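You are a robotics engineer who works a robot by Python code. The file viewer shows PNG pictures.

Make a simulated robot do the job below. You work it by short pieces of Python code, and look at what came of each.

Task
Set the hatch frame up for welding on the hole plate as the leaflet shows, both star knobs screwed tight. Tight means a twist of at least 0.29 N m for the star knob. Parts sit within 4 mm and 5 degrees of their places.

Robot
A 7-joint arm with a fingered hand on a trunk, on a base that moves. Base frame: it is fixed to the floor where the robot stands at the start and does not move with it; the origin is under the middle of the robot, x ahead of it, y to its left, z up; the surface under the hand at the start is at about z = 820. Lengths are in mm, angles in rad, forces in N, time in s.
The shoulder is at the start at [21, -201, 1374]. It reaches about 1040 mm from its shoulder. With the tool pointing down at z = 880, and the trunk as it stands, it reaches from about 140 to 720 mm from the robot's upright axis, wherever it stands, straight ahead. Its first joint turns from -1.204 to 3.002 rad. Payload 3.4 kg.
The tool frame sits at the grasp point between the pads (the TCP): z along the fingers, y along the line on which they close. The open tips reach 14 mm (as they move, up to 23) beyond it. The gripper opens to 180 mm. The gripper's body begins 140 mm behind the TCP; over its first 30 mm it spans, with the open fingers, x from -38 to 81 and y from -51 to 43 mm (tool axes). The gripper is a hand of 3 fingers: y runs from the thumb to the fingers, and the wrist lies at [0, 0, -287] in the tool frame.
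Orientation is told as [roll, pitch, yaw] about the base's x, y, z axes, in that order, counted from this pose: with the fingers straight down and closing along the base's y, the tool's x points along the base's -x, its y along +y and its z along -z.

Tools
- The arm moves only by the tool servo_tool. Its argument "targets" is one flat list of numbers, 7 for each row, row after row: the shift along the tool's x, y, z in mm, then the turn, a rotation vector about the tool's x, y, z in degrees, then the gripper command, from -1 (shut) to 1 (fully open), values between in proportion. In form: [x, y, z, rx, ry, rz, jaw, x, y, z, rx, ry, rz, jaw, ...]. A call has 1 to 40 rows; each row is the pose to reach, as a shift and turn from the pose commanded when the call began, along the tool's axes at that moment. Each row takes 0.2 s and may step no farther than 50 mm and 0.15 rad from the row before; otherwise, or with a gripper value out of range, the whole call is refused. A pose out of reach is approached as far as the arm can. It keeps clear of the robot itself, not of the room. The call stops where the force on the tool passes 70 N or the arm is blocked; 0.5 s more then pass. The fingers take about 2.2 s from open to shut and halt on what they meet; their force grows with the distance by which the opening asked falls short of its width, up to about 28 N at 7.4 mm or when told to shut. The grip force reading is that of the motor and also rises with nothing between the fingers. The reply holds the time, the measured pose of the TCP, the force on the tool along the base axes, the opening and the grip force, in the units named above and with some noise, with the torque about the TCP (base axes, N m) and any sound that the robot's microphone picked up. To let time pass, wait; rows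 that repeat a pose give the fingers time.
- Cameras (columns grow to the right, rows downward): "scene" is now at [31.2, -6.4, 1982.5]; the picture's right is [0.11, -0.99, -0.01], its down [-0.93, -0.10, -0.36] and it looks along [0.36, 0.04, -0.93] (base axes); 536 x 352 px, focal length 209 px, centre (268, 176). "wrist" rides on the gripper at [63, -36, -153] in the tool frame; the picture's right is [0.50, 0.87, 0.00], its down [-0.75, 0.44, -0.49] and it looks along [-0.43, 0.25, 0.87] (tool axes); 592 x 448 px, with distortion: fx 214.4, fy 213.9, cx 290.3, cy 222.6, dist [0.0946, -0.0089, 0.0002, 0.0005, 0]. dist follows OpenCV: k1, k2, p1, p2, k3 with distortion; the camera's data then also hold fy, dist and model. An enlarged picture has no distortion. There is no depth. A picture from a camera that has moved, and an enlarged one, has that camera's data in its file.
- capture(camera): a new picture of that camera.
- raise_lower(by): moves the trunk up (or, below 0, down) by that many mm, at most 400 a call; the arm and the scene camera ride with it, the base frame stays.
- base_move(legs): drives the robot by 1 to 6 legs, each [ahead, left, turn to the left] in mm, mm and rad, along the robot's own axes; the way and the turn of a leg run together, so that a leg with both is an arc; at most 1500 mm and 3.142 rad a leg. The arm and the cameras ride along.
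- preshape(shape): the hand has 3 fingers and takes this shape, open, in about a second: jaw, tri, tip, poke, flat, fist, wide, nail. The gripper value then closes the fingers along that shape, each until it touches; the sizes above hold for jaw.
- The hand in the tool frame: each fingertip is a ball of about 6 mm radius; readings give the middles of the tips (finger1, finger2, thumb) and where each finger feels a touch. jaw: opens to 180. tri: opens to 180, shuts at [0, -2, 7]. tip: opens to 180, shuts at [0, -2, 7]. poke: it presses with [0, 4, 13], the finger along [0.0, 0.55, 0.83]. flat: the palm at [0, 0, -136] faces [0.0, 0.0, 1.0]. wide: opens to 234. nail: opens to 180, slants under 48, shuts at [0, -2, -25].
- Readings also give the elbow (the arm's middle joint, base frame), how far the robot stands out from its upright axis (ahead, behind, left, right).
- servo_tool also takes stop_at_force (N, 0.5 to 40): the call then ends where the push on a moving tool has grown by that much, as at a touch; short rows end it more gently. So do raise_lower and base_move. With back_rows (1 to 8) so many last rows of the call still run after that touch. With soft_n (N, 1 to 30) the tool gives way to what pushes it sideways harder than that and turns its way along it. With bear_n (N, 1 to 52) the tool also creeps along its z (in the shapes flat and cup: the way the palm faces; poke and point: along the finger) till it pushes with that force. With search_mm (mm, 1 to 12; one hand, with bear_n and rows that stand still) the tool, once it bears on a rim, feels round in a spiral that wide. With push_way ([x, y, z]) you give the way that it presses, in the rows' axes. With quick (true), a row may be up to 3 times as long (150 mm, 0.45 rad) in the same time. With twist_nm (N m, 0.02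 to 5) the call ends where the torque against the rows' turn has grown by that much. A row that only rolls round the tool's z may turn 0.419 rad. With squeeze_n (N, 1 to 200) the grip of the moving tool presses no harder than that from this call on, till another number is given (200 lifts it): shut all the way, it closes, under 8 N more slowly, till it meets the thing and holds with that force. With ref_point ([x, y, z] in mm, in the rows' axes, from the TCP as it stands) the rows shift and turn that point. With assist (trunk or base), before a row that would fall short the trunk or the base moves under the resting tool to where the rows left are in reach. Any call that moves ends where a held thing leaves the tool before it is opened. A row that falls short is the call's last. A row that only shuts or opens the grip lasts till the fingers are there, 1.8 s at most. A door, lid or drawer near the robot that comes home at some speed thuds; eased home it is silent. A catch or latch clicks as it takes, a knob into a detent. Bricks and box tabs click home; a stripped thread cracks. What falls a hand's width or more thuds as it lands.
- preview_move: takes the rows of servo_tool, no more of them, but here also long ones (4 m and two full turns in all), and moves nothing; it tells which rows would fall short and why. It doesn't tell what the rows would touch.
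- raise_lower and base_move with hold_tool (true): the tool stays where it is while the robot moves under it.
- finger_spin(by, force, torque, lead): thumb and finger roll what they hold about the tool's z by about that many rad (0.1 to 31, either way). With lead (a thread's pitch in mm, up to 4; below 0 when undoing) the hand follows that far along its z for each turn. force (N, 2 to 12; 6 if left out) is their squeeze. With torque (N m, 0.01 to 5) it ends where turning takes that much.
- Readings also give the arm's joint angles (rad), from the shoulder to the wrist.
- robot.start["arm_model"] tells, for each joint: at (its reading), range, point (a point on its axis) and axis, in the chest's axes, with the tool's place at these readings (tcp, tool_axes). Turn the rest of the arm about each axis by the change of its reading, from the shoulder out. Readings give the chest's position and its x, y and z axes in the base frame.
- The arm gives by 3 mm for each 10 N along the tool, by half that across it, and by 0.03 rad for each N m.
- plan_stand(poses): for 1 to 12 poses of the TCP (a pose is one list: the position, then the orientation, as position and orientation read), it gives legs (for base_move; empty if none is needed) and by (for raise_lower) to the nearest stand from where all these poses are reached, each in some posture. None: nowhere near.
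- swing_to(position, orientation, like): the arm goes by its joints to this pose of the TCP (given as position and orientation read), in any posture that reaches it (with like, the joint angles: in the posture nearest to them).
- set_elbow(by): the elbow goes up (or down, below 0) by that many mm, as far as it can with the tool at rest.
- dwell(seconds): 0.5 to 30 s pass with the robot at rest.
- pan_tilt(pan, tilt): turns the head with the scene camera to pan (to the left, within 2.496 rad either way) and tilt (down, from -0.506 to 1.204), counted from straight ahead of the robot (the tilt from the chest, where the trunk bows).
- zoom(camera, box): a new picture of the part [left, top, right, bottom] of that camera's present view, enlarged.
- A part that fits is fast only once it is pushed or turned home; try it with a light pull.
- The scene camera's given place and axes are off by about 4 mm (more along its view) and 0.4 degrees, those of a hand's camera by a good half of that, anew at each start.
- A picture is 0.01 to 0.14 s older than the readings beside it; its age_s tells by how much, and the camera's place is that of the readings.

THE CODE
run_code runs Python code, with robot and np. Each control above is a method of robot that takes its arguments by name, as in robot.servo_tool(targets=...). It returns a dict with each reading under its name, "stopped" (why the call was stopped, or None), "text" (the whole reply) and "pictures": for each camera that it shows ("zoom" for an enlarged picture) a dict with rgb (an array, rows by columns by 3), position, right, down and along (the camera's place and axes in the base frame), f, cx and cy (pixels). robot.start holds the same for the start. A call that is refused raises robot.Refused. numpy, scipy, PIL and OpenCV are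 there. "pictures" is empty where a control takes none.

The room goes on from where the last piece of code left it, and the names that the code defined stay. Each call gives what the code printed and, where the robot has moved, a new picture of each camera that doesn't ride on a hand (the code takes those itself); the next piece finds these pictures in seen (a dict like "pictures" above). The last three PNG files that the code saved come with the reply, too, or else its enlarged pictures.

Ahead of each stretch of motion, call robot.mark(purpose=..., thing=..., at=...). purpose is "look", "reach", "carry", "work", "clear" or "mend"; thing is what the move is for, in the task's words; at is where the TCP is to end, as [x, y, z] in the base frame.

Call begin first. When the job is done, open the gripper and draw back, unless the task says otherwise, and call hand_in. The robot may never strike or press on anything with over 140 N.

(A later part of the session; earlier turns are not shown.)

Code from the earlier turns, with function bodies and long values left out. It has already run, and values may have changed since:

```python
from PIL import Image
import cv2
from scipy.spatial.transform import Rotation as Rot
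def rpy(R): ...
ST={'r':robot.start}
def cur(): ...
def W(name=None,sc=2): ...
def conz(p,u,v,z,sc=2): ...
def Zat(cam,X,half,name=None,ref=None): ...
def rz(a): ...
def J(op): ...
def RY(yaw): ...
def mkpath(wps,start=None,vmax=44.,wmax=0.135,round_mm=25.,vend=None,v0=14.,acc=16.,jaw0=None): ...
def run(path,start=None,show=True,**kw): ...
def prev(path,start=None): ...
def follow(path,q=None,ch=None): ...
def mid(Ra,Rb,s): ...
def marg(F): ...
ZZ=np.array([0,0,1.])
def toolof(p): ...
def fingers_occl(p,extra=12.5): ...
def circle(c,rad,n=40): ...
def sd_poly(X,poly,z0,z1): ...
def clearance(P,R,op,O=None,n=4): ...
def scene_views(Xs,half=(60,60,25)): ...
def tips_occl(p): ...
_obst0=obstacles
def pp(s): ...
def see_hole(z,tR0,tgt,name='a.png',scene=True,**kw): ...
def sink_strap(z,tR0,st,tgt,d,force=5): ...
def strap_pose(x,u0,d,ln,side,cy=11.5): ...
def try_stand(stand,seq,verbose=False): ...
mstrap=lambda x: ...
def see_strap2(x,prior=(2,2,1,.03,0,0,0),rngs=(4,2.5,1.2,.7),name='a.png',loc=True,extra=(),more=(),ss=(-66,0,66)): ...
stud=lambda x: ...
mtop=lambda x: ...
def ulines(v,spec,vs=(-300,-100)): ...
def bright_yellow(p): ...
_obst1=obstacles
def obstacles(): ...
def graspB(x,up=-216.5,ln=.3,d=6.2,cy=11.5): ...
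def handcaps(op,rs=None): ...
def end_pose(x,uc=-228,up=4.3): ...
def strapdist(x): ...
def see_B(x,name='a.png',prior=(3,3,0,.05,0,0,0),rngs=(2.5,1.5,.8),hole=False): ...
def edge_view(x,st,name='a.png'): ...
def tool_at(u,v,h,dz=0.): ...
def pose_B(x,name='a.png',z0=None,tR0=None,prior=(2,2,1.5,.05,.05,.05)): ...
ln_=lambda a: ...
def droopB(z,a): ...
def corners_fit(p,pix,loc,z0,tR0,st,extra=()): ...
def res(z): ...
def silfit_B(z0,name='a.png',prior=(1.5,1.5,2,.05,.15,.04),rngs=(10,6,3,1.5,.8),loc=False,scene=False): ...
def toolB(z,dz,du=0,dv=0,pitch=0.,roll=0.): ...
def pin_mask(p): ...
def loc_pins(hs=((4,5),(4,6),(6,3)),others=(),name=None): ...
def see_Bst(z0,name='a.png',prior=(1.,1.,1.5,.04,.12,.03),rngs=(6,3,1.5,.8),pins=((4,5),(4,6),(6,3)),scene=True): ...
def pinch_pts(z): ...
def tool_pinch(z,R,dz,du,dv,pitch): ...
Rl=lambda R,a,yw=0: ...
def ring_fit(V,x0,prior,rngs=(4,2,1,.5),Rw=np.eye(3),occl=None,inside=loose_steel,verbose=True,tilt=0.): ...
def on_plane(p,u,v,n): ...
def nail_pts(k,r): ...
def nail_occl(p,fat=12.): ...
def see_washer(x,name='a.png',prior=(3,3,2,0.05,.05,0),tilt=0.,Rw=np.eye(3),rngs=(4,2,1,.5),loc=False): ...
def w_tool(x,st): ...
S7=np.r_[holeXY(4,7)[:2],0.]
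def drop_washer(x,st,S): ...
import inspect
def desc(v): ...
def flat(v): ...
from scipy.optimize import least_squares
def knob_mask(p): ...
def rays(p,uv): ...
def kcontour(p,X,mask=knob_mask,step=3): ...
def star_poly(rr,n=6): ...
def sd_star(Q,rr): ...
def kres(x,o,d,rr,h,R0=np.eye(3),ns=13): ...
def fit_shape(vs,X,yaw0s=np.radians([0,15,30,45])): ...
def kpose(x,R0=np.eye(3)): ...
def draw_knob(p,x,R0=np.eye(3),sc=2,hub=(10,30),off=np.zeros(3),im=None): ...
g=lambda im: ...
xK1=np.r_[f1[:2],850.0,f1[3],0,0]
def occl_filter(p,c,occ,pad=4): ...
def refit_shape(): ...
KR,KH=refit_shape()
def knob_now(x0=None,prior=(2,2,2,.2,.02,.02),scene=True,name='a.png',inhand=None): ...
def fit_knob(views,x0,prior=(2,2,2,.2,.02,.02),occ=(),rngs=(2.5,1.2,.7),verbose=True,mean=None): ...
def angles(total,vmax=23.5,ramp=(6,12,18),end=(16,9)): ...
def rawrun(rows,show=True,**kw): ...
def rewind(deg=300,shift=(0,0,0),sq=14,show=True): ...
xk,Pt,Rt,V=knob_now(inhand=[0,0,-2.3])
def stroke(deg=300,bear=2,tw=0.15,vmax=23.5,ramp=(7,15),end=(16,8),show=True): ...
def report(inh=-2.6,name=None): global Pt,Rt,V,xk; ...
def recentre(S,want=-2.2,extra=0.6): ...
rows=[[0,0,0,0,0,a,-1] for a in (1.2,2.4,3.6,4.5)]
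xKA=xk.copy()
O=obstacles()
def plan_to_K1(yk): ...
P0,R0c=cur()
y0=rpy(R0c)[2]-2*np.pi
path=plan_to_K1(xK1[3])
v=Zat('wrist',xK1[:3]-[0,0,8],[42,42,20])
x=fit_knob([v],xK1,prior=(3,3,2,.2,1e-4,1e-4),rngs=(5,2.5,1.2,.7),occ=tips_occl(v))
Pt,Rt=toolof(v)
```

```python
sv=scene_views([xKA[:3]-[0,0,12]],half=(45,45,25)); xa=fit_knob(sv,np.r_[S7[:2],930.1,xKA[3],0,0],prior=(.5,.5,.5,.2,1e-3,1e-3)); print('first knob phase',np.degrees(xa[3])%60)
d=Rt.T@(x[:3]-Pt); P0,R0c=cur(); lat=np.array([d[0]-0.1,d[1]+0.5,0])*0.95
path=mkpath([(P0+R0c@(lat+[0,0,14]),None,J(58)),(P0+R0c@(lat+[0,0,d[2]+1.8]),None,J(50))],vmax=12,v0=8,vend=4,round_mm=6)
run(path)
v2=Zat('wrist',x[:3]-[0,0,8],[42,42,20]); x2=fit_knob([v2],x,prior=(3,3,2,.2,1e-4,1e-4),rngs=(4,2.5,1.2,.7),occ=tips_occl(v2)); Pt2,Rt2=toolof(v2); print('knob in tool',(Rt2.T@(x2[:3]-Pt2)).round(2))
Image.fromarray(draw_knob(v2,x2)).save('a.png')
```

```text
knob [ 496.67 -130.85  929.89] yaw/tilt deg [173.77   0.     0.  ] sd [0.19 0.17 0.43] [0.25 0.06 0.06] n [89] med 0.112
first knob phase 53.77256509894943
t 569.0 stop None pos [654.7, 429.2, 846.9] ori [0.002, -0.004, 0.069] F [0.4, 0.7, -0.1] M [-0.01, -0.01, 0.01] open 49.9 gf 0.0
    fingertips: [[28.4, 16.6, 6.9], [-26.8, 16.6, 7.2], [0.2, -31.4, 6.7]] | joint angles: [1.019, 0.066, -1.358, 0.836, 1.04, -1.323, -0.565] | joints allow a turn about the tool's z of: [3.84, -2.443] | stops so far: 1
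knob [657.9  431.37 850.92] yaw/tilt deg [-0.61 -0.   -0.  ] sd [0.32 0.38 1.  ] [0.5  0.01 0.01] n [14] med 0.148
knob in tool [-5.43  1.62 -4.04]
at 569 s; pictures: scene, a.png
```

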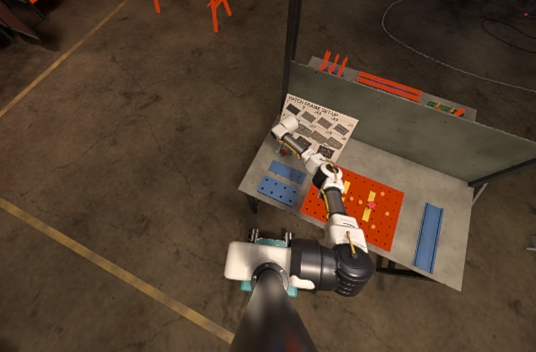

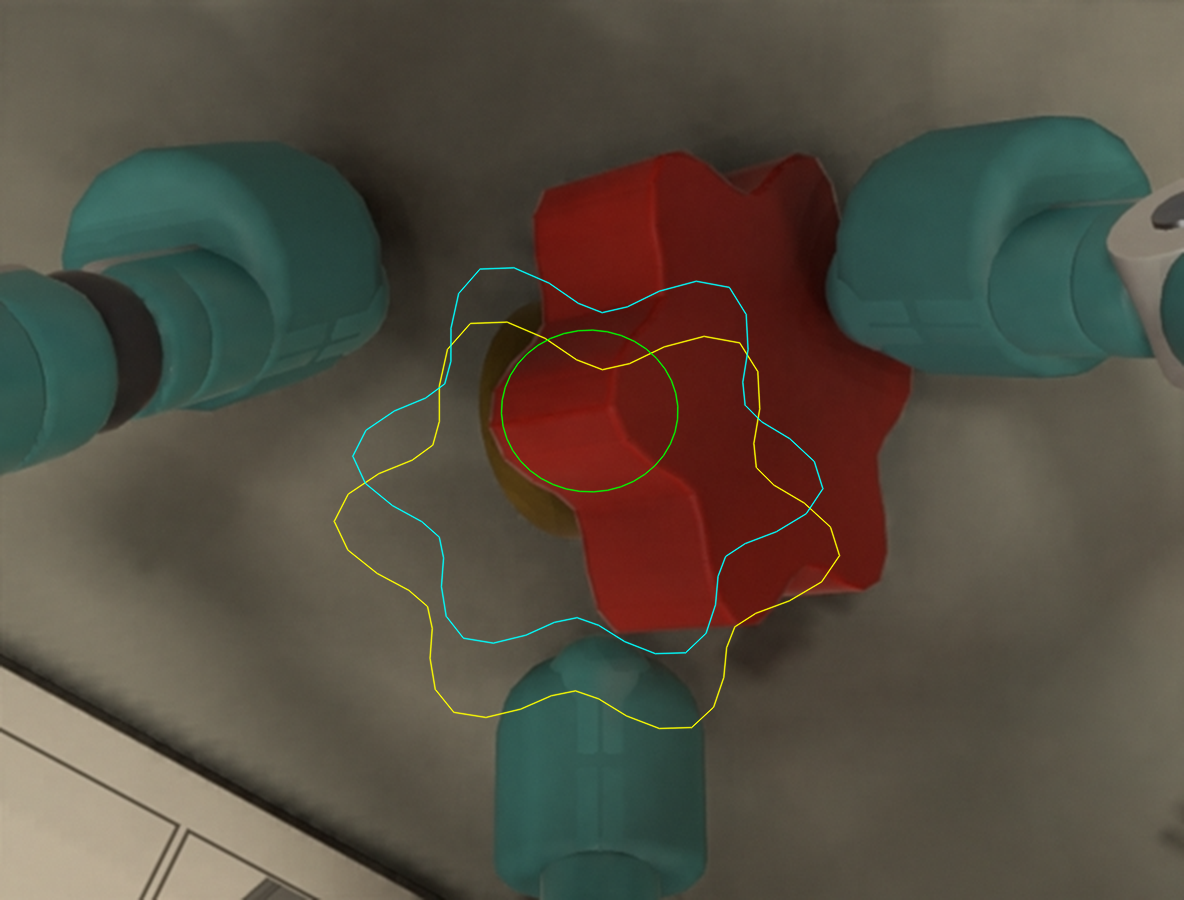

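```python
print(ST['r']['text'])
w=W('w.png')
sz=Zat('scene',x[:3]-[0,0,12],[60,60,30],'s.png')
v2=Zat('wrist',x[:3]-[0,0,12],[50,50,20],'a.png')
```

```text
t: 569.0
position: [654.7, 429.2, 846.9]
orientation: [0.002, -0.004, 0.069]
contact_force: [0.4, 0.7, -0.1]
wrist_torque: [-0.01, -0.01, 0.01]
opening: 49.9
gripper_force: 0.0
shape: jaw
fingertips: [[28.4, 16.6, 6.9], [-26.8, 16.6, 7.2], [0.2, -31.4, 6.7]]
joint angles: [1.019, 0.066, -1.358, 0.836, 1.04, -1.323, -0.565]
elbow: [402.5, 175.7, 1236.3]
joints allow a turn about the tool's z of: [3.84, -2.443]
trunk travel left (down, up): [-539.0, 3.0]
robot x, y, heading: [11.0, 256.5, 0.298]
stands out: [741.0, 289.0, 264.0, 279.0]
chest position: [14.7, 257.4, 1434.1]
chest axes: [[0.9561, 0.2931, -0.0025], [-0.2931, 0.9561, 0.0021], [0.003, -0.0013, 1.0]]
head pan, tilt: [0.105, 1.201]
stops so far: 1
at 569 s; pictures: w.png, s.png, a.png
```

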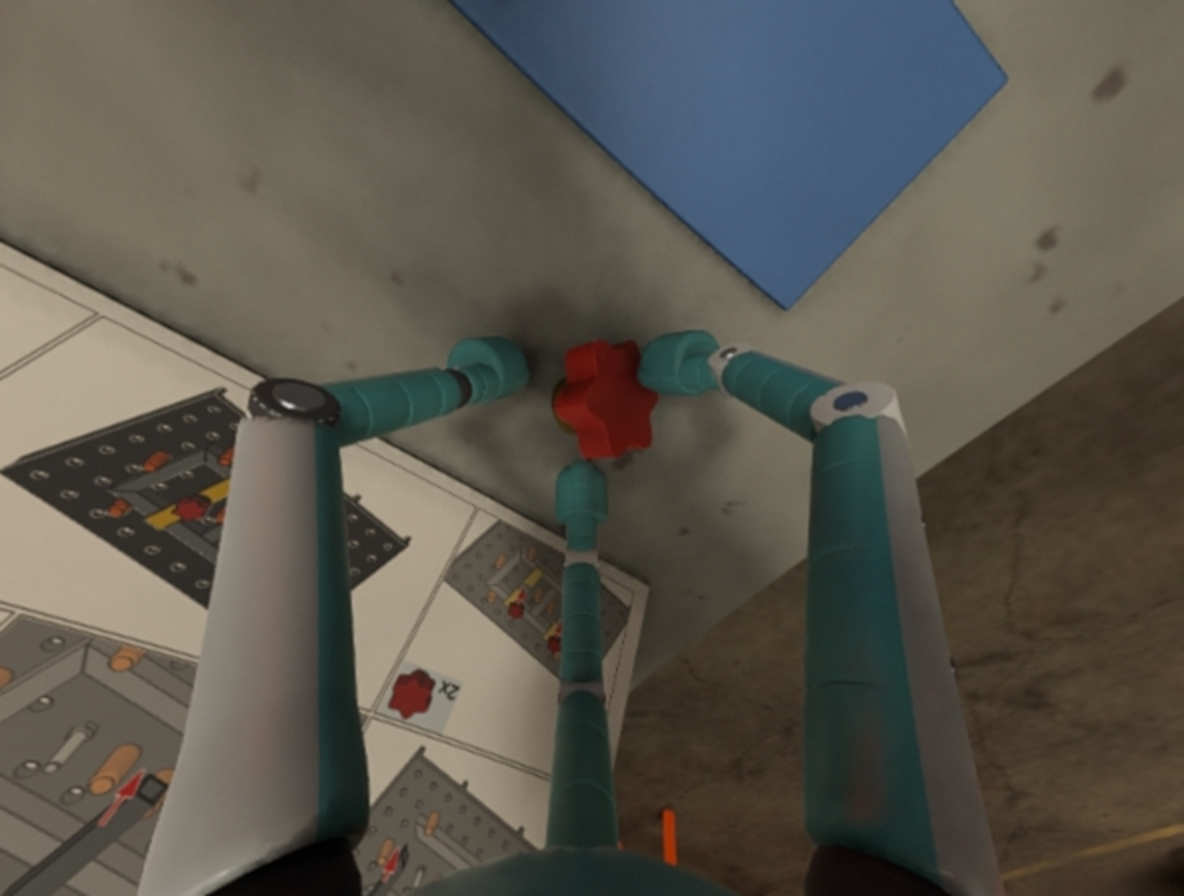

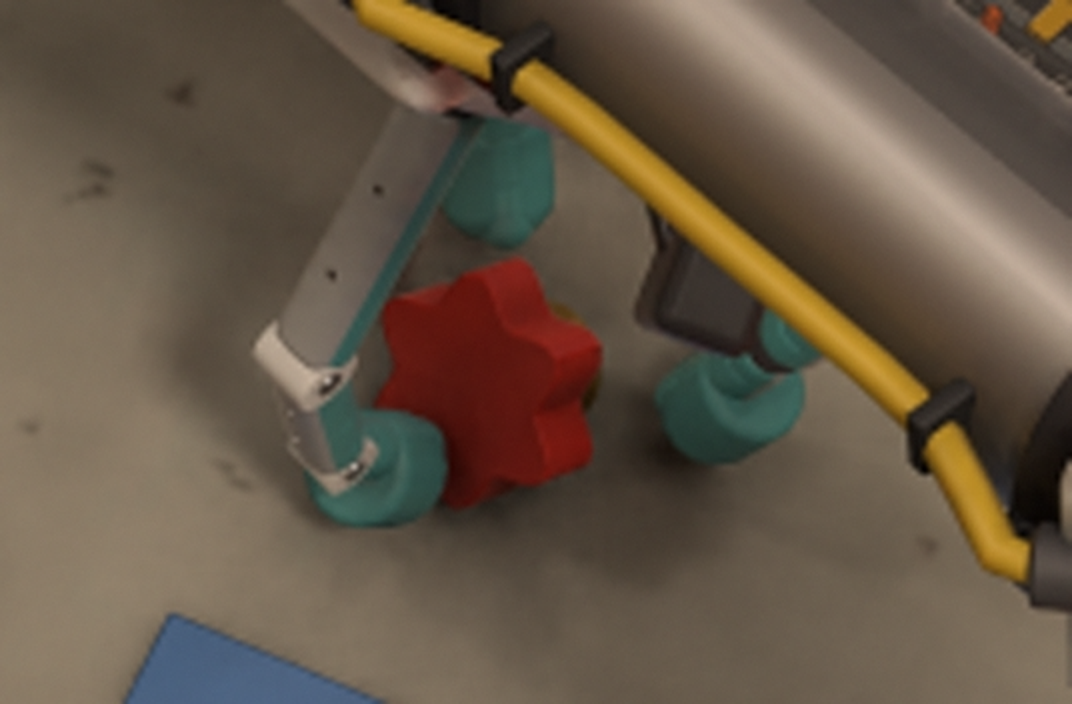

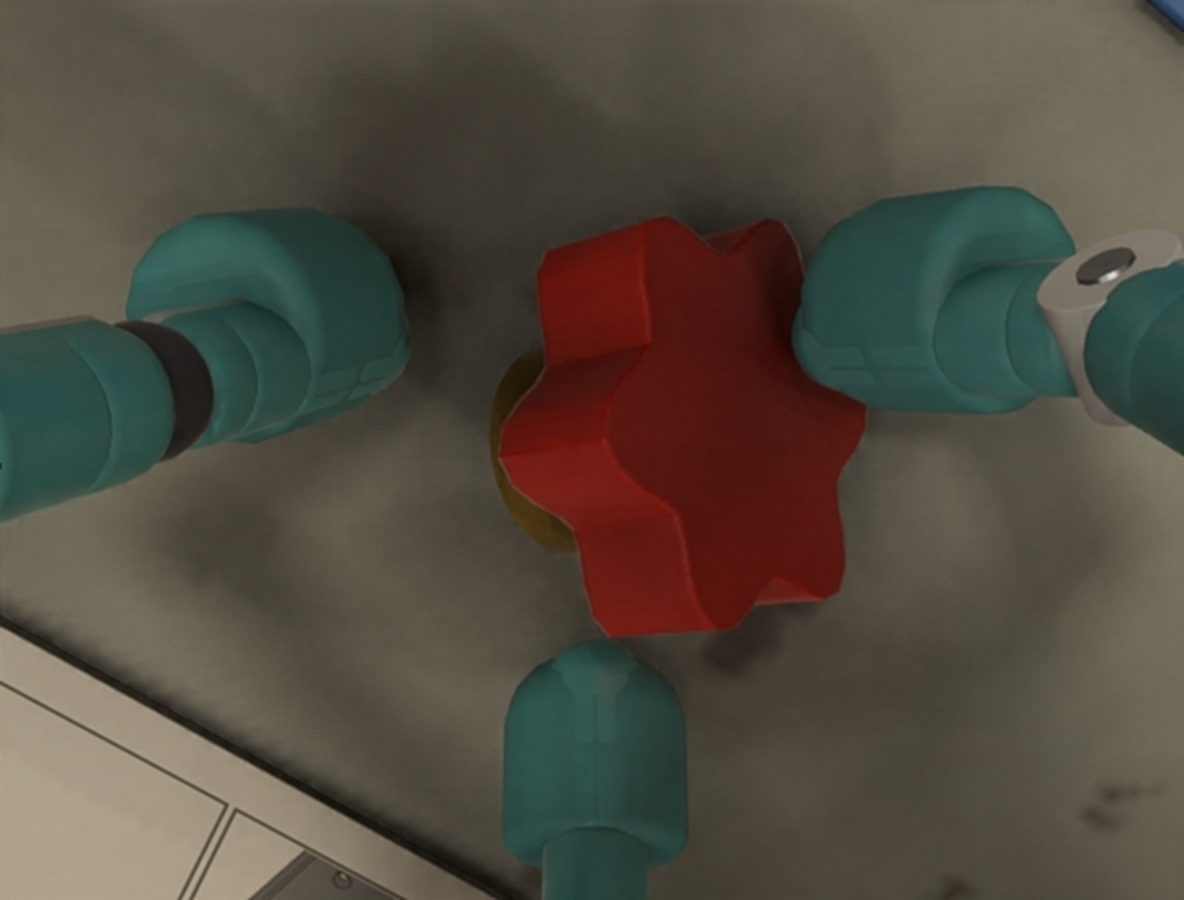

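```python
def fit_knob_mask(views,starts,occ=(),prior=(8,8,8,1,.5,.5),verbose=True,shift=None):
    prior=np.array(prior,float); obs=[]
    for v_ in views:
        c=occl_filter(v_,kcontour(v_,starts[0][:3],step=4),[o for o in occ if ((o-v_['position'])@v_['along']).min()>3]); obs.append(rays(v_,c))
    best=None
    for x0 in starts:
        x=np.r_[x0,np.zeros(3*(len(views)-1))]
        def data(x): return np.concatenate([kres(x[:6],o+(x[3+3*i:6+3*i] if i else 0),d,KR,KH,ns=21) for i,(o,d) in enumerate(obs)])
        for sc in (3.,1.0,0.3):
            def res(x):
                d=data(x); d=np.sign(d)*sc*np.sqrt(np.log1p((d/sc)**2)); return np.r_[d/0.15/np.sqrt(1+len(d)/40),(x[:6]-x0)/prior,x[6:]/2.]
            s=least_squares(res,x,x_scale=np.r_[prior,np.ones(len(x)-6)]); x=s.x
        if best is None or s.cost<best[0]: best=(s.cost,x,np.median(np.abs(data(x))),np.sqrt(np.diag(np.linalg.inv(s.jac.T@s.jac))))
    x=best[1]; ax=kpose(x)[:,2]
    if verbose: print('knob',x[:3].round(2),'phase',np.degrees(x[3]).round(1),'tilt',np.degrees(np.arccos(ax[2])).round(1),'toward az',np.degrees(np.arctan2(ax[1],ax[0])).round(1),'shift',x[6:].round(1),'med',best[2].round(3),'sd',best[3][:3].round(2),np.degrees(best[3][3:6]).round(2))
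    return x[:6],x[6:]
Pt2,Rt2=toolof(v2); az=np.radians(130)
starts=[np.r_[x[:2]+12*np.array([np.cos(az),np.sin(az)]),845,np.radians(ph),-0.9*np.sin(az),0.9*np.cos(az)] for ph in (0,20,40)]
xt,sh=fit_knob_mask([v2,sz],starts,occ=fingers_occl(v2))
Image.fromarray(np.hstack([cv2.resize(draw_knob(q,xt,hub=(12.5,30),off=o_),(int(700*q['rgb'].shape[1]/q['rgb'].shape[0]),700)) for q,o_ in ((v2,np.zeros(3)),(sz,sh))])).save('a.png')
Rk=kpose(xt); S2=star_poly(KR)
low=np.c_[S2,np.full(len(S2),-KH)]@Rk.T+xt[:3]; print('lowest star pts',np.sort(low[::8,2]).round(1),'hub lowest',(circle([0,0,-30],12.5)@Rk.T+xt[:3])[:,2].min().round(1))
print('tool',Pt2.round(1)); tips=np.array(ST['r']['fingertips'])@Rt2.T+Pt2; print('tips',tips.round(1),'in knob frame',((tips-xt[:3])@Rk).round(1))
```

```text
knob [635.31 438.22 846.98] phase 1.4 tilt 57.5 toward az 151.5 shift [-1.1  1.2 -2. ] med 0.068 sd [0.1  0.08 0.28] [0.17 0.31 0.3 ]
lowest star pts [820.9 820.9 839.  839.1 857.2 857.3] hub lowest 820.3
tool [652.6 429.4 846.9]
tips [[623.2 444.1 839.9]
 [678.2 447.8 839.7]
 [654.5 398.1 840.1]] in knob frame [[-11.8   6.    7.6]
 [ 24.6  19.2 -31.9]
 [ -1.3 -29.4 -34.1]]
at 569 s; pictures: a.png
```

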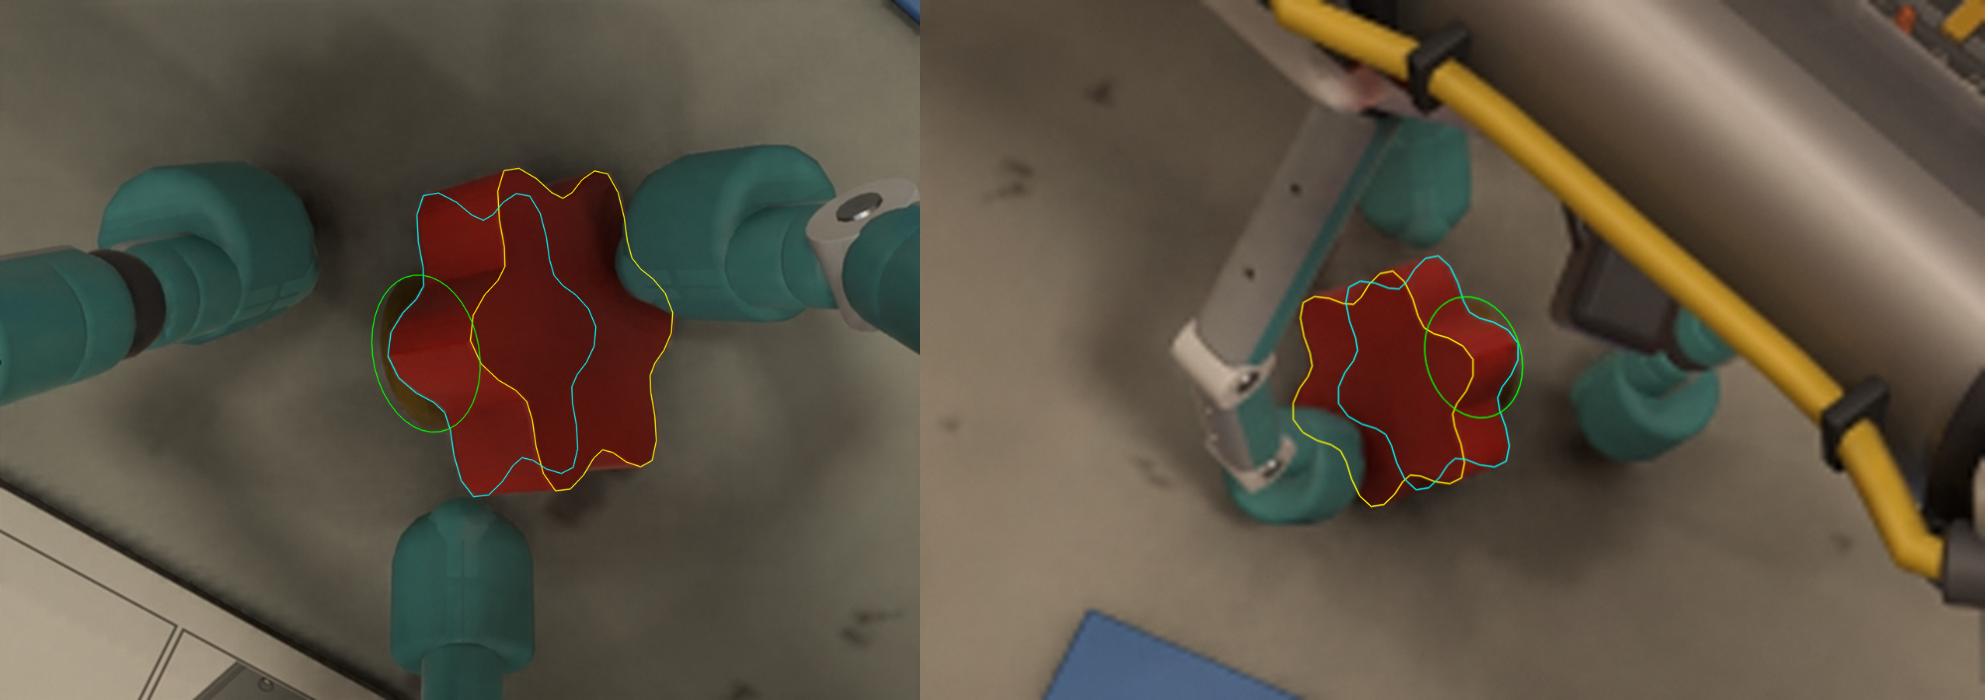

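```python
Rk=kpose(xt); a3=Rk[:,2]; eh=np.r_[a3[:2],0]; eh/=np.linalg.norm(eh); th0=np.arccos(a3[2]); u3=-np.cos(th0)*eh+np.sin(th0)*ZZ
RH=12.3; piv=xt[:3]-30*a3-RH*u3; print('pivot',piv.round(1),'upright centre',(piv-RH*eh).round(1))
def ball_at(th,s,gap=0):
    th=np.radians(th); return piv+(RH+s)*(-np.cos(th)*eh+np.sin(th)*ZZ)+(36+gap)*(np.sin(th)*eh+np.cos(th)*ZZ)
tip1=np.array(ST['r']['fingertips'][0]); b0=Pt2+Rt2@tip1; P0,R0c=cur()
pts=[ball_at(57.5,-9,3),ball_at(57.5,-3,3),ball_at(57.5,2,1.5)]+[ball_at(th,2+(57.5-th)*0.24) for th in (54,49,44,39,34,29,25,22)]
O=obstacles(); O.pop('k2'); O.pop('k1')
for b in pts:
    P=Pt2+(b-b0); print((b-piv)@eh//0.1/10,round(b[2]-820,1),P.round(1),clearance(P,Rt2,52,O,2),clearance(P,Rt2,44,O,1))
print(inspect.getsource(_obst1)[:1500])
```

```text
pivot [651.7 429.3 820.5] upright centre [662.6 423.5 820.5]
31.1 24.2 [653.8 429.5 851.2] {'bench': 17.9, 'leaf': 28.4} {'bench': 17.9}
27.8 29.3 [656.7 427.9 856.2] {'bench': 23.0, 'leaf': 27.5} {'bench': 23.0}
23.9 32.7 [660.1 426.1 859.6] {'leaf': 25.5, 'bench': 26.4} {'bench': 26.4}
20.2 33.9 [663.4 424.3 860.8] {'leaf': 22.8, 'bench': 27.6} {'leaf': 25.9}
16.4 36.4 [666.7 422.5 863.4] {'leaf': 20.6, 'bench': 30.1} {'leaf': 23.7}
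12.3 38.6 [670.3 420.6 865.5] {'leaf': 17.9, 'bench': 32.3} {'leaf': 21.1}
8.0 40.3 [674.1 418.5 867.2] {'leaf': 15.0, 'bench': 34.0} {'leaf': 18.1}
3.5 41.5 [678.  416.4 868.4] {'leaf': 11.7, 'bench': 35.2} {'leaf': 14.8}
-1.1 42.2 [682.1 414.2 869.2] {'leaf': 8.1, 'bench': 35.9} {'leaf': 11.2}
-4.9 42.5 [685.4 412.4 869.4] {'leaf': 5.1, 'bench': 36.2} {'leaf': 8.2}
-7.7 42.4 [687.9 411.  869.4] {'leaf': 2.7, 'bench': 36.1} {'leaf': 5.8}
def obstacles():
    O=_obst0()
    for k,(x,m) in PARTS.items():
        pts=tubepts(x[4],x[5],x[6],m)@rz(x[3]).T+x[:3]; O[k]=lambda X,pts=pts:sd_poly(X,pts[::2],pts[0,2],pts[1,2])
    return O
at 569 s; pictures: none, as the robot has not moved
```

```python
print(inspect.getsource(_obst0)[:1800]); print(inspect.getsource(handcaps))
for uvp in ((5,240),(300,400),(480,497),(645,585)): print(conz(w,*uvp,820).round(1))
bE=ball_at(23,10.3)
for dyaw in (0,15,26):
  for tilt in (0,8,12):
    for op in (50,44):
        R_=Rot.from_rotvec([0,-np.radians(tilt),0]).as_matrix()@rz(np.radians(dyaw))@Rt2; t1=np.r_[(op/2+6.2)*np.array([0.866,0.5]),7]; P=bE-R_@t1
        X,rad=handcaps(op); X=X@R_.T+P; dd=O['leaf'](X)-rad; print(dyaw,tilt,op,dd.min().round(1),X[dd.argmin()].round(0))
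```

```text
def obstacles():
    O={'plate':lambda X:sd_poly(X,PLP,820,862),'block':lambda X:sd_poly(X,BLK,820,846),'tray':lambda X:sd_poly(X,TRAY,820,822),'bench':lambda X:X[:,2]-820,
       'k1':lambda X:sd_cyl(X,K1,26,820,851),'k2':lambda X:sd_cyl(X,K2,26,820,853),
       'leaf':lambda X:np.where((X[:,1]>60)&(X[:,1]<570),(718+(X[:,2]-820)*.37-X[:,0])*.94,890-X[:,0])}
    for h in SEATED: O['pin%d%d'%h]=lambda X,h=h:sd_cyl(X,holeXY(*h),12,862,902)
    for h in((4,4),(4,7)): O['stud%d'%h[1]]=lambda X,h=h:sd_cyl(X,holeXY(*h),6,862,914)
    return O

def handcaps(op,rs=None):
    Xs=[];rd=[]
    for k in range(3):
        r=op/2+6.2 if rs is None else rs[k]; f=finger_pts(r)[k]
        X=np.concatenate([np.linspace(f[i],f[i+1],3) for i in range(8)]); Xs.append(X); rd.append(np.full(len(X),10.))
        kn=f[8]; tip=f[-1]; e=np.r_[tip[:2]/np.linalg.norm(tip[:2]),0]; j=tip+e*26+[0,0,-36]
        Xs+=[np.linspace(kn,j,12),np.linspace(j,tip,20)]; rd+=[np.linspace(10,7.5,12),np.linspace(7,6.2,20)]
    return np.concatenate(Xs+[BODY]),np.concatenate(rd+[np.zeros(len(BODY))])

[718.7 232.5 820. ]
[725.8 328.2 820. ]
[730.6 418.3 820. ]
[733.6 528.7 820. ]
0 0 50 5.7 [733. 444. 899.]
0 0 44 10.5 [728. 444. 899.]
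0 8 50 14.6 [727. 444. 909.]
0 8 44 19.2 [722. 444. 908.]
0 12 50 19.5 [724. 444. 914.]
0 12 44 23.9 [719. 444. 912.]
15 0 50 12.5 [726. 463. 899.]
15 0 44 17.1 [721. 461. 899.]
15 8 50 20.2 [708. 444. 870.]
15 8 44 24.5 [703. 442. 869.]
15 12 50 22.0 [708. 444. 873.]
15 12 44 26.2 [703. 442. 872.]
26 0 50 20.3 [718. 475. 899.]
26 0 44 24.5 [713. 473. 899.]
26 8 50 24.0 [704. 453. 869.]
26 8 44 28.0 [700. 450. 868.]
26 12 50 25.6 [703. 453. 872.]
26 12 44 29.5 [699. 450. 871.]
at 569 s; pictures: none, as the robot has not moved
```

```python
robot.mark(purpose='mend',thing='star knob',at=[686.,412.,869.])
P0,R0c=cur()
pp=[ball_at(57.5,-9,3),ball_at(57.5,-3,3.2),ball_at(57.5,2.5,2.5)]
run([(P0+(b-b0),R0c,J(50)) for b in pp])
v4=Zat('wrist',xt[:3]-[0,0,5],[48,48,20]); xt4,_=fit_knob_mask([v4],[xt],occ=fingers_occl(v4),prior=(3,3,1.5,.05,.03,.03))
Pt4,Rt4=toolof(v4); b4=Pt4+Rt4@np.array(ST['r']['fingertips'][0]); Rk=kpose(xt4); a3=Rk[:,2]; eh=np.r_[a3[:2],0]; eh/=np.linalg.norm(eh); th0=np.arccos(a3[2]); u3=-np.cos(th0)*eh+np.sin(th0)*ZZ
print('ball: s',((b4-xt4[:3])@u3).round(1),'gap',((b4-xt4[:3])@a3-6).round(1),'side',((b4-xt4[:3])@np.cross(ZZ,eh)).round(1))
Image.fromarray(draw_knob(v4,xt4,hub=(12.3,30))).save('a.png')
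```

```text
t 570.1 stop None pos [661.9, 427.2, 859.4] ori [0.002, -0.004, 0.069] F [0.4, 0.2, 0.1] M [-0.02, 0.02, 0.03] open 49.5 gf 0.1
    fingertips: [[28.4, 16.6, 6.9], [-26.8, 16.6, 7.2], [0.2, -31.4, 6.7]] | joint angles: [1.035, 0.079, -1.346, 0.853, 1.045, -1.346, -0.569] | joints allow a turn about the tool's z of: [3.84, -2.443] | stops so far: 1
knob [636.44 437.89 847.72] phase 1.8 tilt 56.8 toward az 152.0 shift [] med 0.055 sd [0.09 0.07 0.27] [0.19 0.36 0.23]
ball: s 1.8 gap 3.4 side -0.8
at 570 s; pictures: scene, a.png
```

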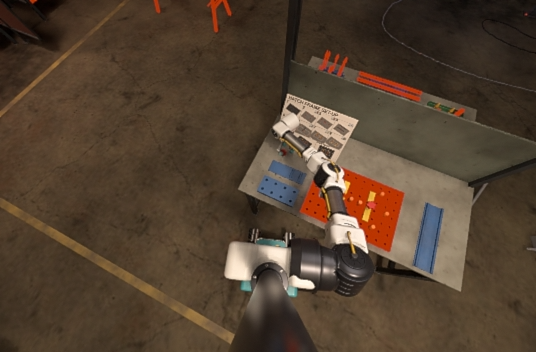

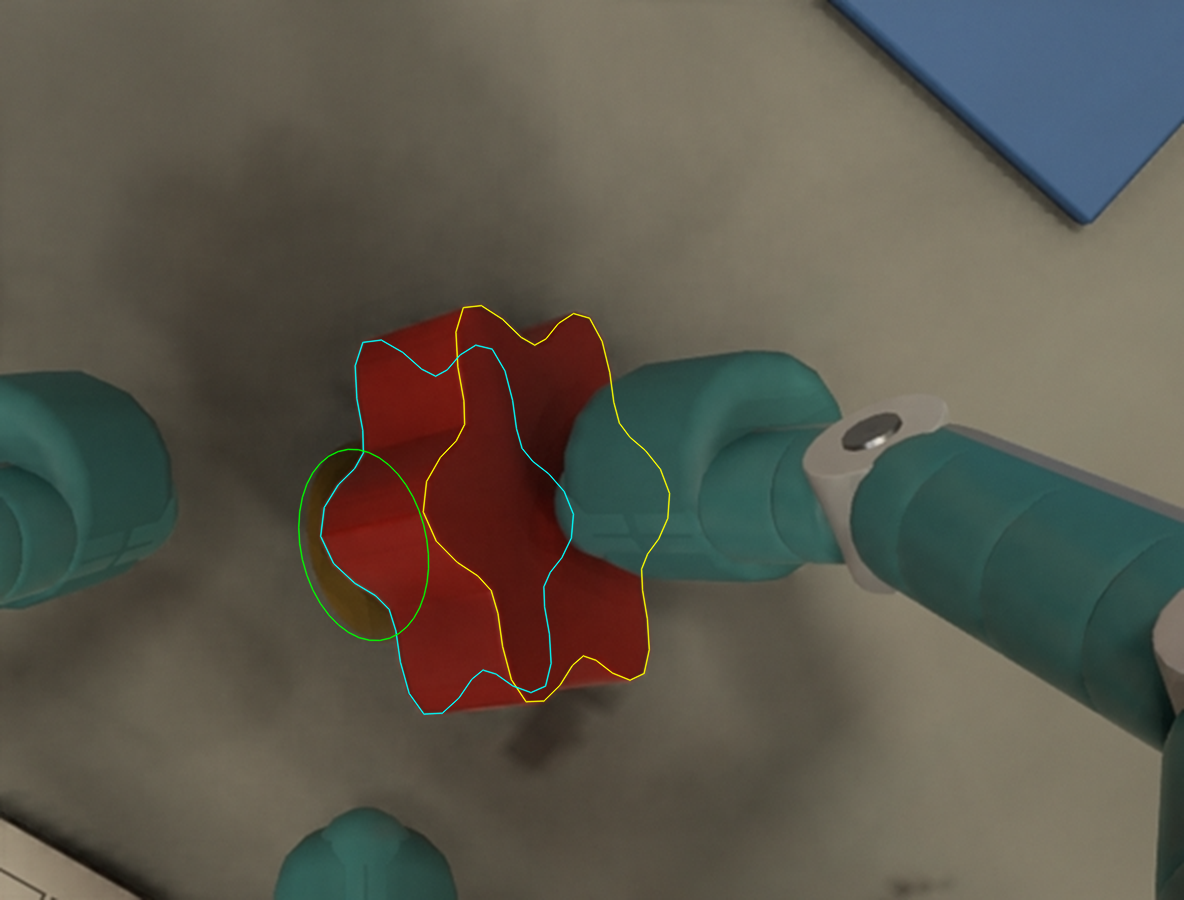

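```python
piv=xt4[:3]-30*a3-RH*u3; P0,R0c=cur()
pp=[ball_at(57,2,0.5)]+[ball_at(th,2+(57-th)*0.24) for th in (53.5,49,44.5,40,35.5,31,27,23.5)]
print([(b-b4).round(1).tolist() for b in pp])
run([(P0+(b-b4),R0c,J(50)) for b in pp],stop_at_force=6)
w=W('w.png')
v5=Zat('wrist',piv-RH*eh+[0,0,20],[50,50,20],'a.png')
```

```text
[[1.7, -1.9, -1.5], [4.3, -3.2, 0.2], [7.3, -4.8, 2.5], [10.5, -6.5, 4.4], [13.9, -8.3, 6.0], [17.4, -10.2, 7.2], [21.0, -12.1, 8.1], [24.3, -13.9, 8.5], [27.3, -15.4, 8.6]]
t 573.3 stop None pos [688.3, 410.2, 870.0] ori [0.002, -0.004, 0.069] F [0.4, -0.5, -0.1] M [0.0, -0.01, 0.02] open 49.5 gf 0.0
    fingertips: [[26.6, 16.6, 7.6], [-26.8, 16.6, 7.2], [0.2, -31.4, 6.7]] | joint angles: [1.07, 0.063, -1.33, 0.745, 1.075, -1.333, -0.66] | joints allow a turn about the tool's z of: [3.84, -2.269] | stops so far: 1
at 573 s; pictures: scene, w.png, a.png
```

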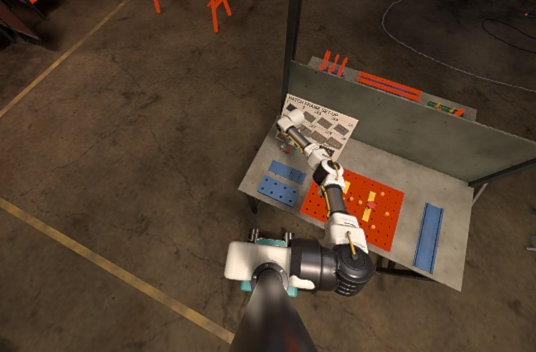

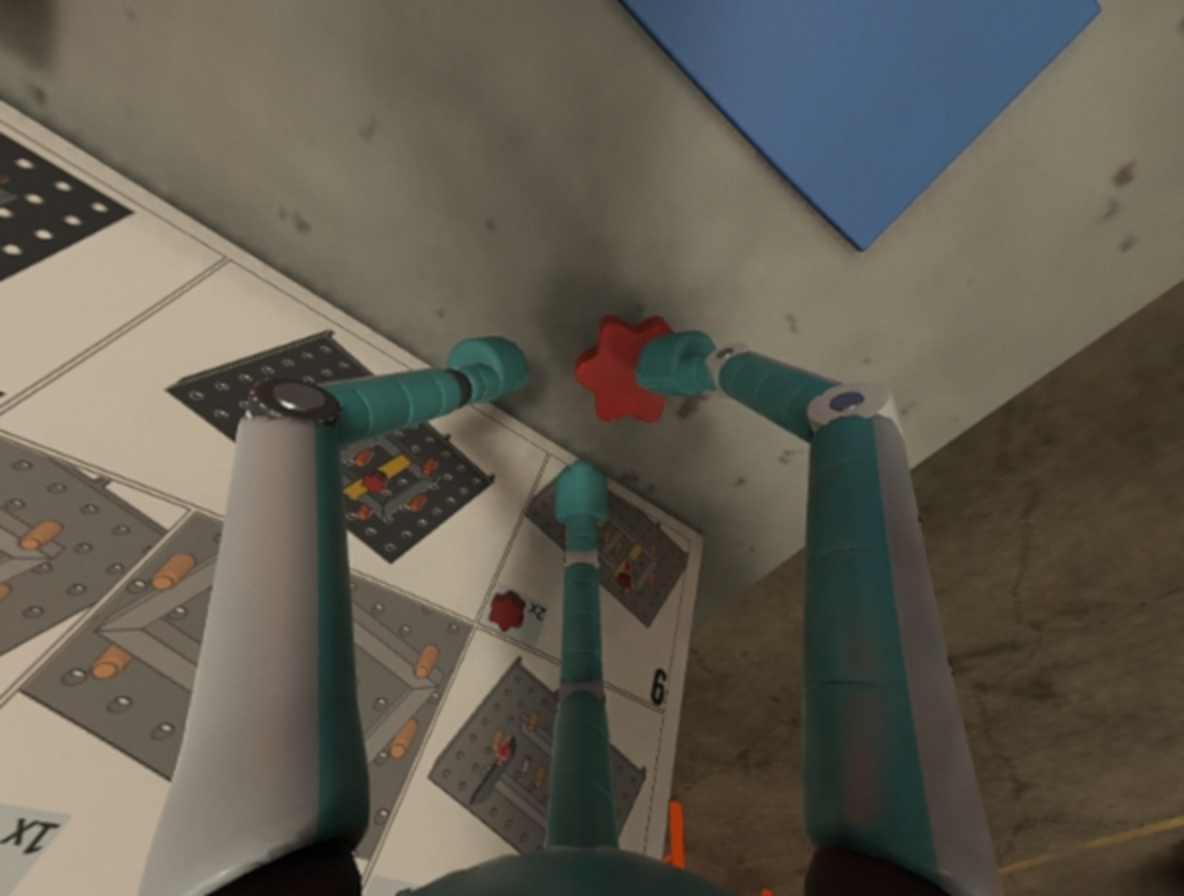

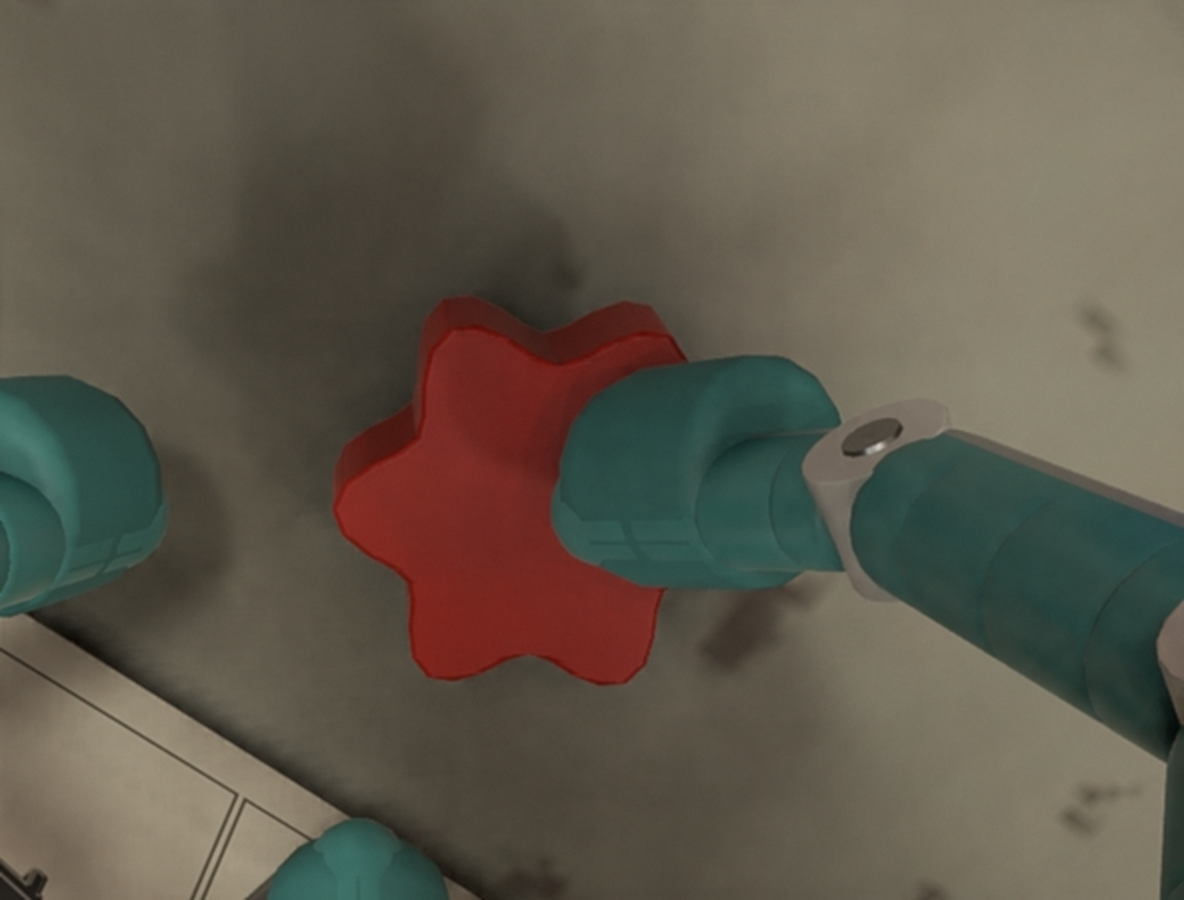

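```python
x5,_=fit_knob_mask([v5],[np.r_[(piv-RH*eh)[:2],850,np.radians(ph),0,0] for ph in (-15,0,15)],occ=fingers_occl(v5),prior=(8,8,1.5,1,.05,.05))
x5=fit_knob([v5],np.r_[x5[:4],0,0],prior=(3,3,1,.2,1e-4,1e-4),occ=fingers_occl(v5)); Pt5,Rt5=toolof(v5); print(Pt5.round(1))
P0,R0c=cur(); dyaw=(x5[3]-rpy(Rt5)[2]+np.pi/6)%(np.pi/3)-np.pi/6; R1=rz(dyaw)@R0c; dW=np.r_[x5[:2]-Pt5[:2],0]+R1@[0,0.5,0]; print(np.degrees(dyaw),dW,clearance(np.r_[x5[:2],848],R1,66,O))
path=mkpath([(P0+dW*0.4+[0,0,2],mid(R0c,R1,0.5),J(54)),(P0+dW+[0,0,1],R1,J(66))],vmax=14,v0=8,vend=5,round_mm=6)
robot.mark(purpose='reach',thing='star knob',at=[float(x5[0]),float(x5[1]),848.])
run(path)
v6=Zat('wrist',x5[:3]-[0,0,8],[42,42,20]); x6=fit_knob([v6],x5,prior=(3,3,2,.2,1e-4,1e-4),rngs=(4,2.5,1.2,.7),occ=tips_occl(v6)); Pt6,Rt6=toolof(v6); print('knob in tool',(Rt6.T@(x6[:3]-Pt6)).round(2),np.degrees(x6[3]-rpy(Rt6)[2]))
Image.fromarray(draw_knob(v6,x6)).save('a.png')
```

```text
knob [666.74 421.79 849.43] phase 2.0 tilt 0.8 toward az -55.0 shift [] med 0.048 sd [0.13 0.18 0.33] [0.23 0.83 0.66]
knob [666.5  421.66 849.95] yaw/tilt deg [1.78 0.   0.  ] sd [0.12 0.11 0.42] [0.24 0.01 0.01] n [67] med 0.033
[687.1 409.4 870.1]
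-2.1346346223844486 [-20.65  12.8    0.  ] {'leaf': 8.9, 'bench': 14.7, 'tray': 48.8, 'back': 138.4}
t 574.3 stop None pos [667.2, 421.1, 870.8] ori [-0.004, -0.004, 0.024] F [0.4, -0.3, 0.3] M [-0.01, 0.04, -0.01] open 65.3 gf 0.0
    fingertips: [[34.6, 20.0, 8.2], [-33.9, 19.9, 6.9], [-0.2, -39.4, 7.6]] | joint angles: [1.04, 0.093, -1.325, 0.871, 1.037, -1.372, -0.531] | joints allow a turn about the tool's z of: [3.84, -2.443] | stops so far: 1
knob [666.84 424.11 848.69] yaw/tilt deg [1.75 0.   0.  ] sd [0.15 0.1  0.38] [0.22 0.01 0.01] n [96] med 0.041
knob in tool [ 0.13  1.91 21.63] 0.38727355863473506
at 574 s; pictures: scene, a.png
```

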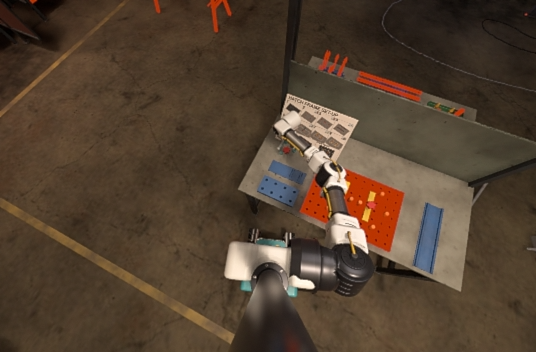

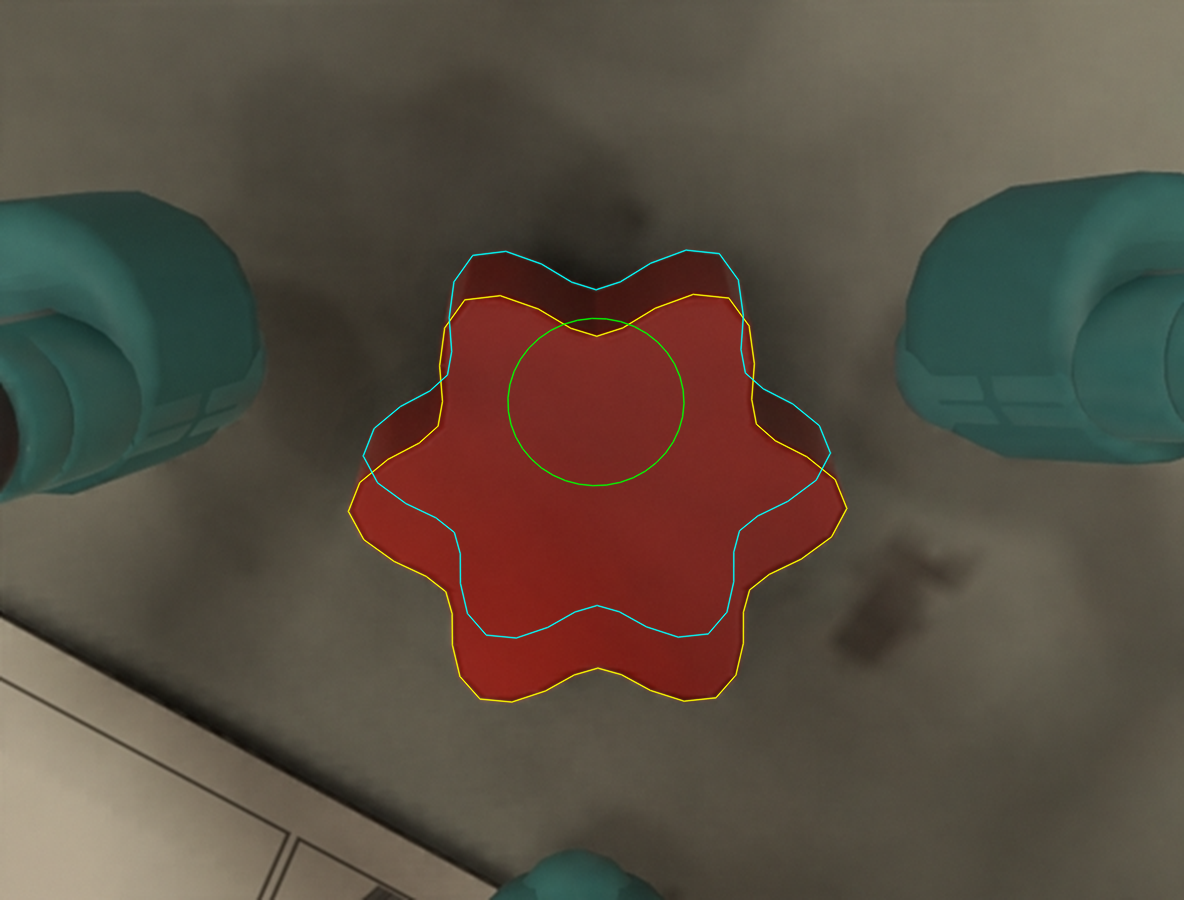

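```python
d=Rt6.T@(x6[:3]-Pt6); P0,R0c=cur(); lat=np.array([d[0]-0.1,d[1]+0.3,0])*0.95; R1=Rot.from_rotvec([0.004,0.003,0]).as_matrix()@R0c
zs=np.array([4,10,16,20.5,d[2]+1.8])
run([(P0+R0c@(lat+[0,0,z]),R1,J(66)) for z in zs])
v7=Zat('wrist',x6[:3]-[0,0,8],[42,42,20]); x7=fit_knob([v7],x6,prior=(3,3,2,.2,1e-4,1e-4),rngs=(4,2.5,1.2,.7),occ=tips_occl(v7)); Pt7,Rt7=toolof(v7); print('knob in tool',(Rt7.T@(x7[:3]-Pt7)).round(2),np.degrees(x7[3]-rpy(Rt7)[2]))
Image.fromarray(draw_knob(v7,x7)).save('a.png')
```

```text
t 575.7 stop None pos [668.1, 423.7, 847.4] ori [-0.003, -0.003, 0.024] F [0.9, -0.2, -0.4] M [0.0, -0.03, 0.01] open 65.4 gf 0.1
    fingertips: [[34.6, 20.0, 8.2], [-33.9, 19.9, 6.9], [-0.2, -39.4, 7.6]] | joint angles: [1.031, 0.033, -1.335, 0.742, 1.042, -1.312, -0.585] | joints allow a turn about the tool's z of: [3.84, -2.443] | stops so far: 1
knob [667.64 423.26 849.88] yaw/tilt deg [ 1.91  0.   -0.  ] sd [0.16 0.1  0.34] [0.22 0.01 0.01] n [97] med 0.038
knob in tool [ 0.43 -1.15 -2.06] 0.44067866144913515
at 576 s; pictures: scene, a.png
```

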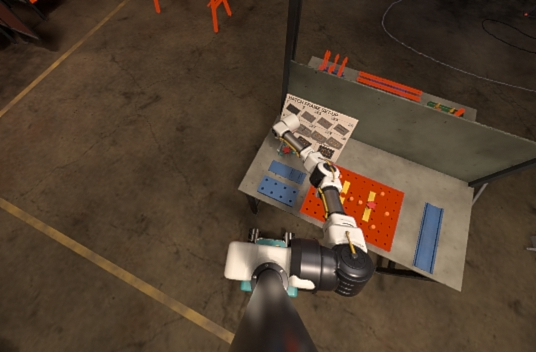

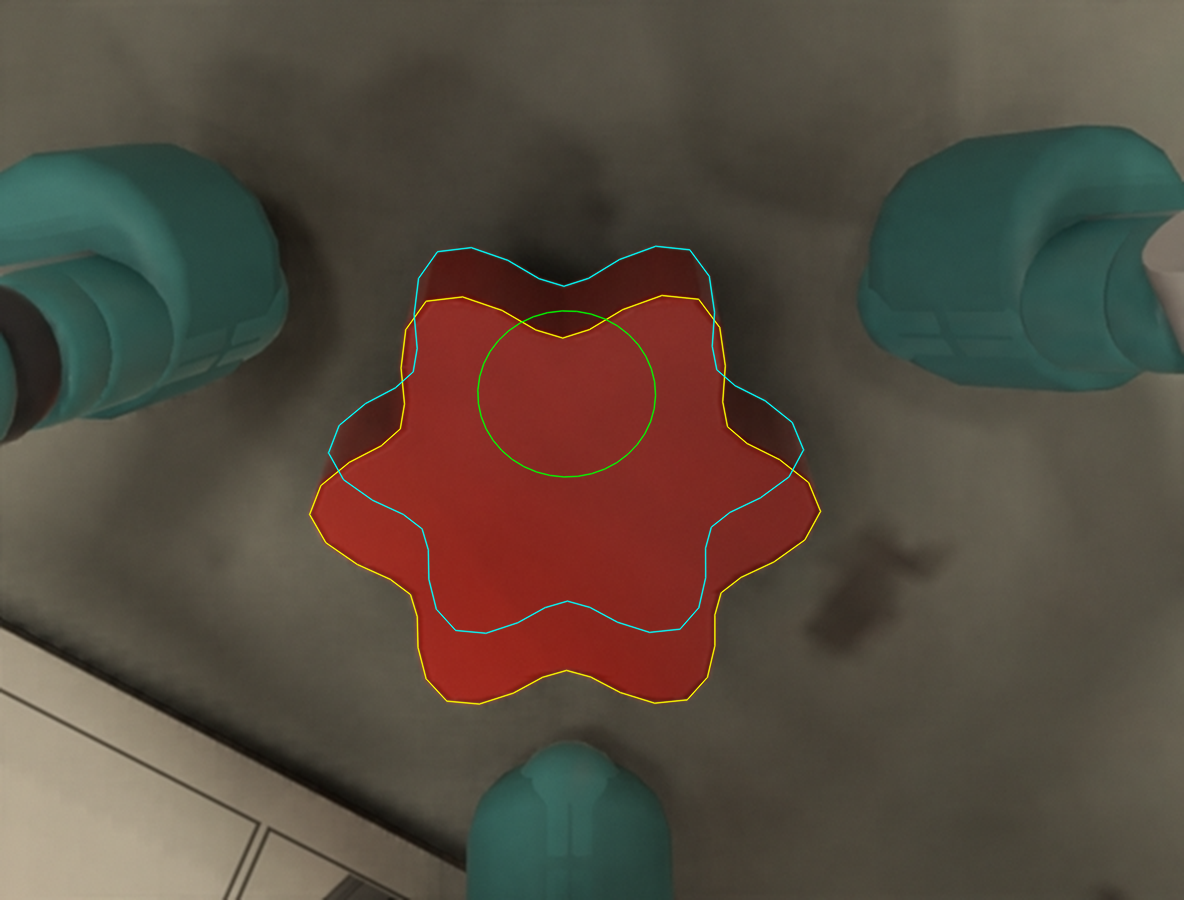

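```python
s_=[0.2,-0.6,0]
r=rawrun([[*s_,0,0,0,J(58)],[*s_,0,0,0,J(50)],[*s_,0,0,0,J(42)],[*s_,0,0,0,-1],[*s_,0,0,0,-1]],squeeze_n=14)
v8=Zat('wrist',x7[:3]-[0,0,8],[42,42,20]); x8=fit_knob([v8],x7,prior=(3,3,2,.2,.04,.04),rngs=(3,1.5,.7),occ=tips_occl(v8)); Pt8,Rt8=toolof(v8); print('knob in tool',(Rt8.T@(x8[:3]-Pt8)).round(2),'axis',(Rt8.T@kpose(x8)[:,2]).round(3).tolist(),np.degrees(x8[3]-rpy(Rt8)[2]))
Image.fromarray(draw_knob(v8,x8)).save('a.png')
```

```text
t 577.9 stop None pos [667.9, 423.9, 847.3] ori [-0.003, -0.005, 0.024] F [0.6, 0.4, 0.6] M [0.0, -0.01, 0.03] open 42.6 gf 14.2
    mean force: [-0.03, -0.41, 0.03] | fingertips: [[22.0, 13.6, 7.1], [-21.8, 13.3, 7.3], [0.1, -26.6, 5.6]] | touch: [[19.0, 10.8, 6.6], [-19.4, 11.3, 7.4], [0.2, -23.5, 6.0]] | joint angles: [1.03, 0.033, -1.335, 0.744, 1.04, -1.312, -0.583] | joints allow a turn about the tool's z of: [3.84, -2.443] | stops so far: 1
knob [667.93 423.88 850.6 ] yaw/tilt deg [ 1.64 -0.46  0.62] sd [0.21 0.24 0.35] [0.67 1.56 1.14] n [52] med 0.039
knob in tool [ 0.   -0.87 -2.84] axis [-0.014, 0.004, -1.0] 0.14461227671671875
at 578 s; pictures: scene, a.png
```

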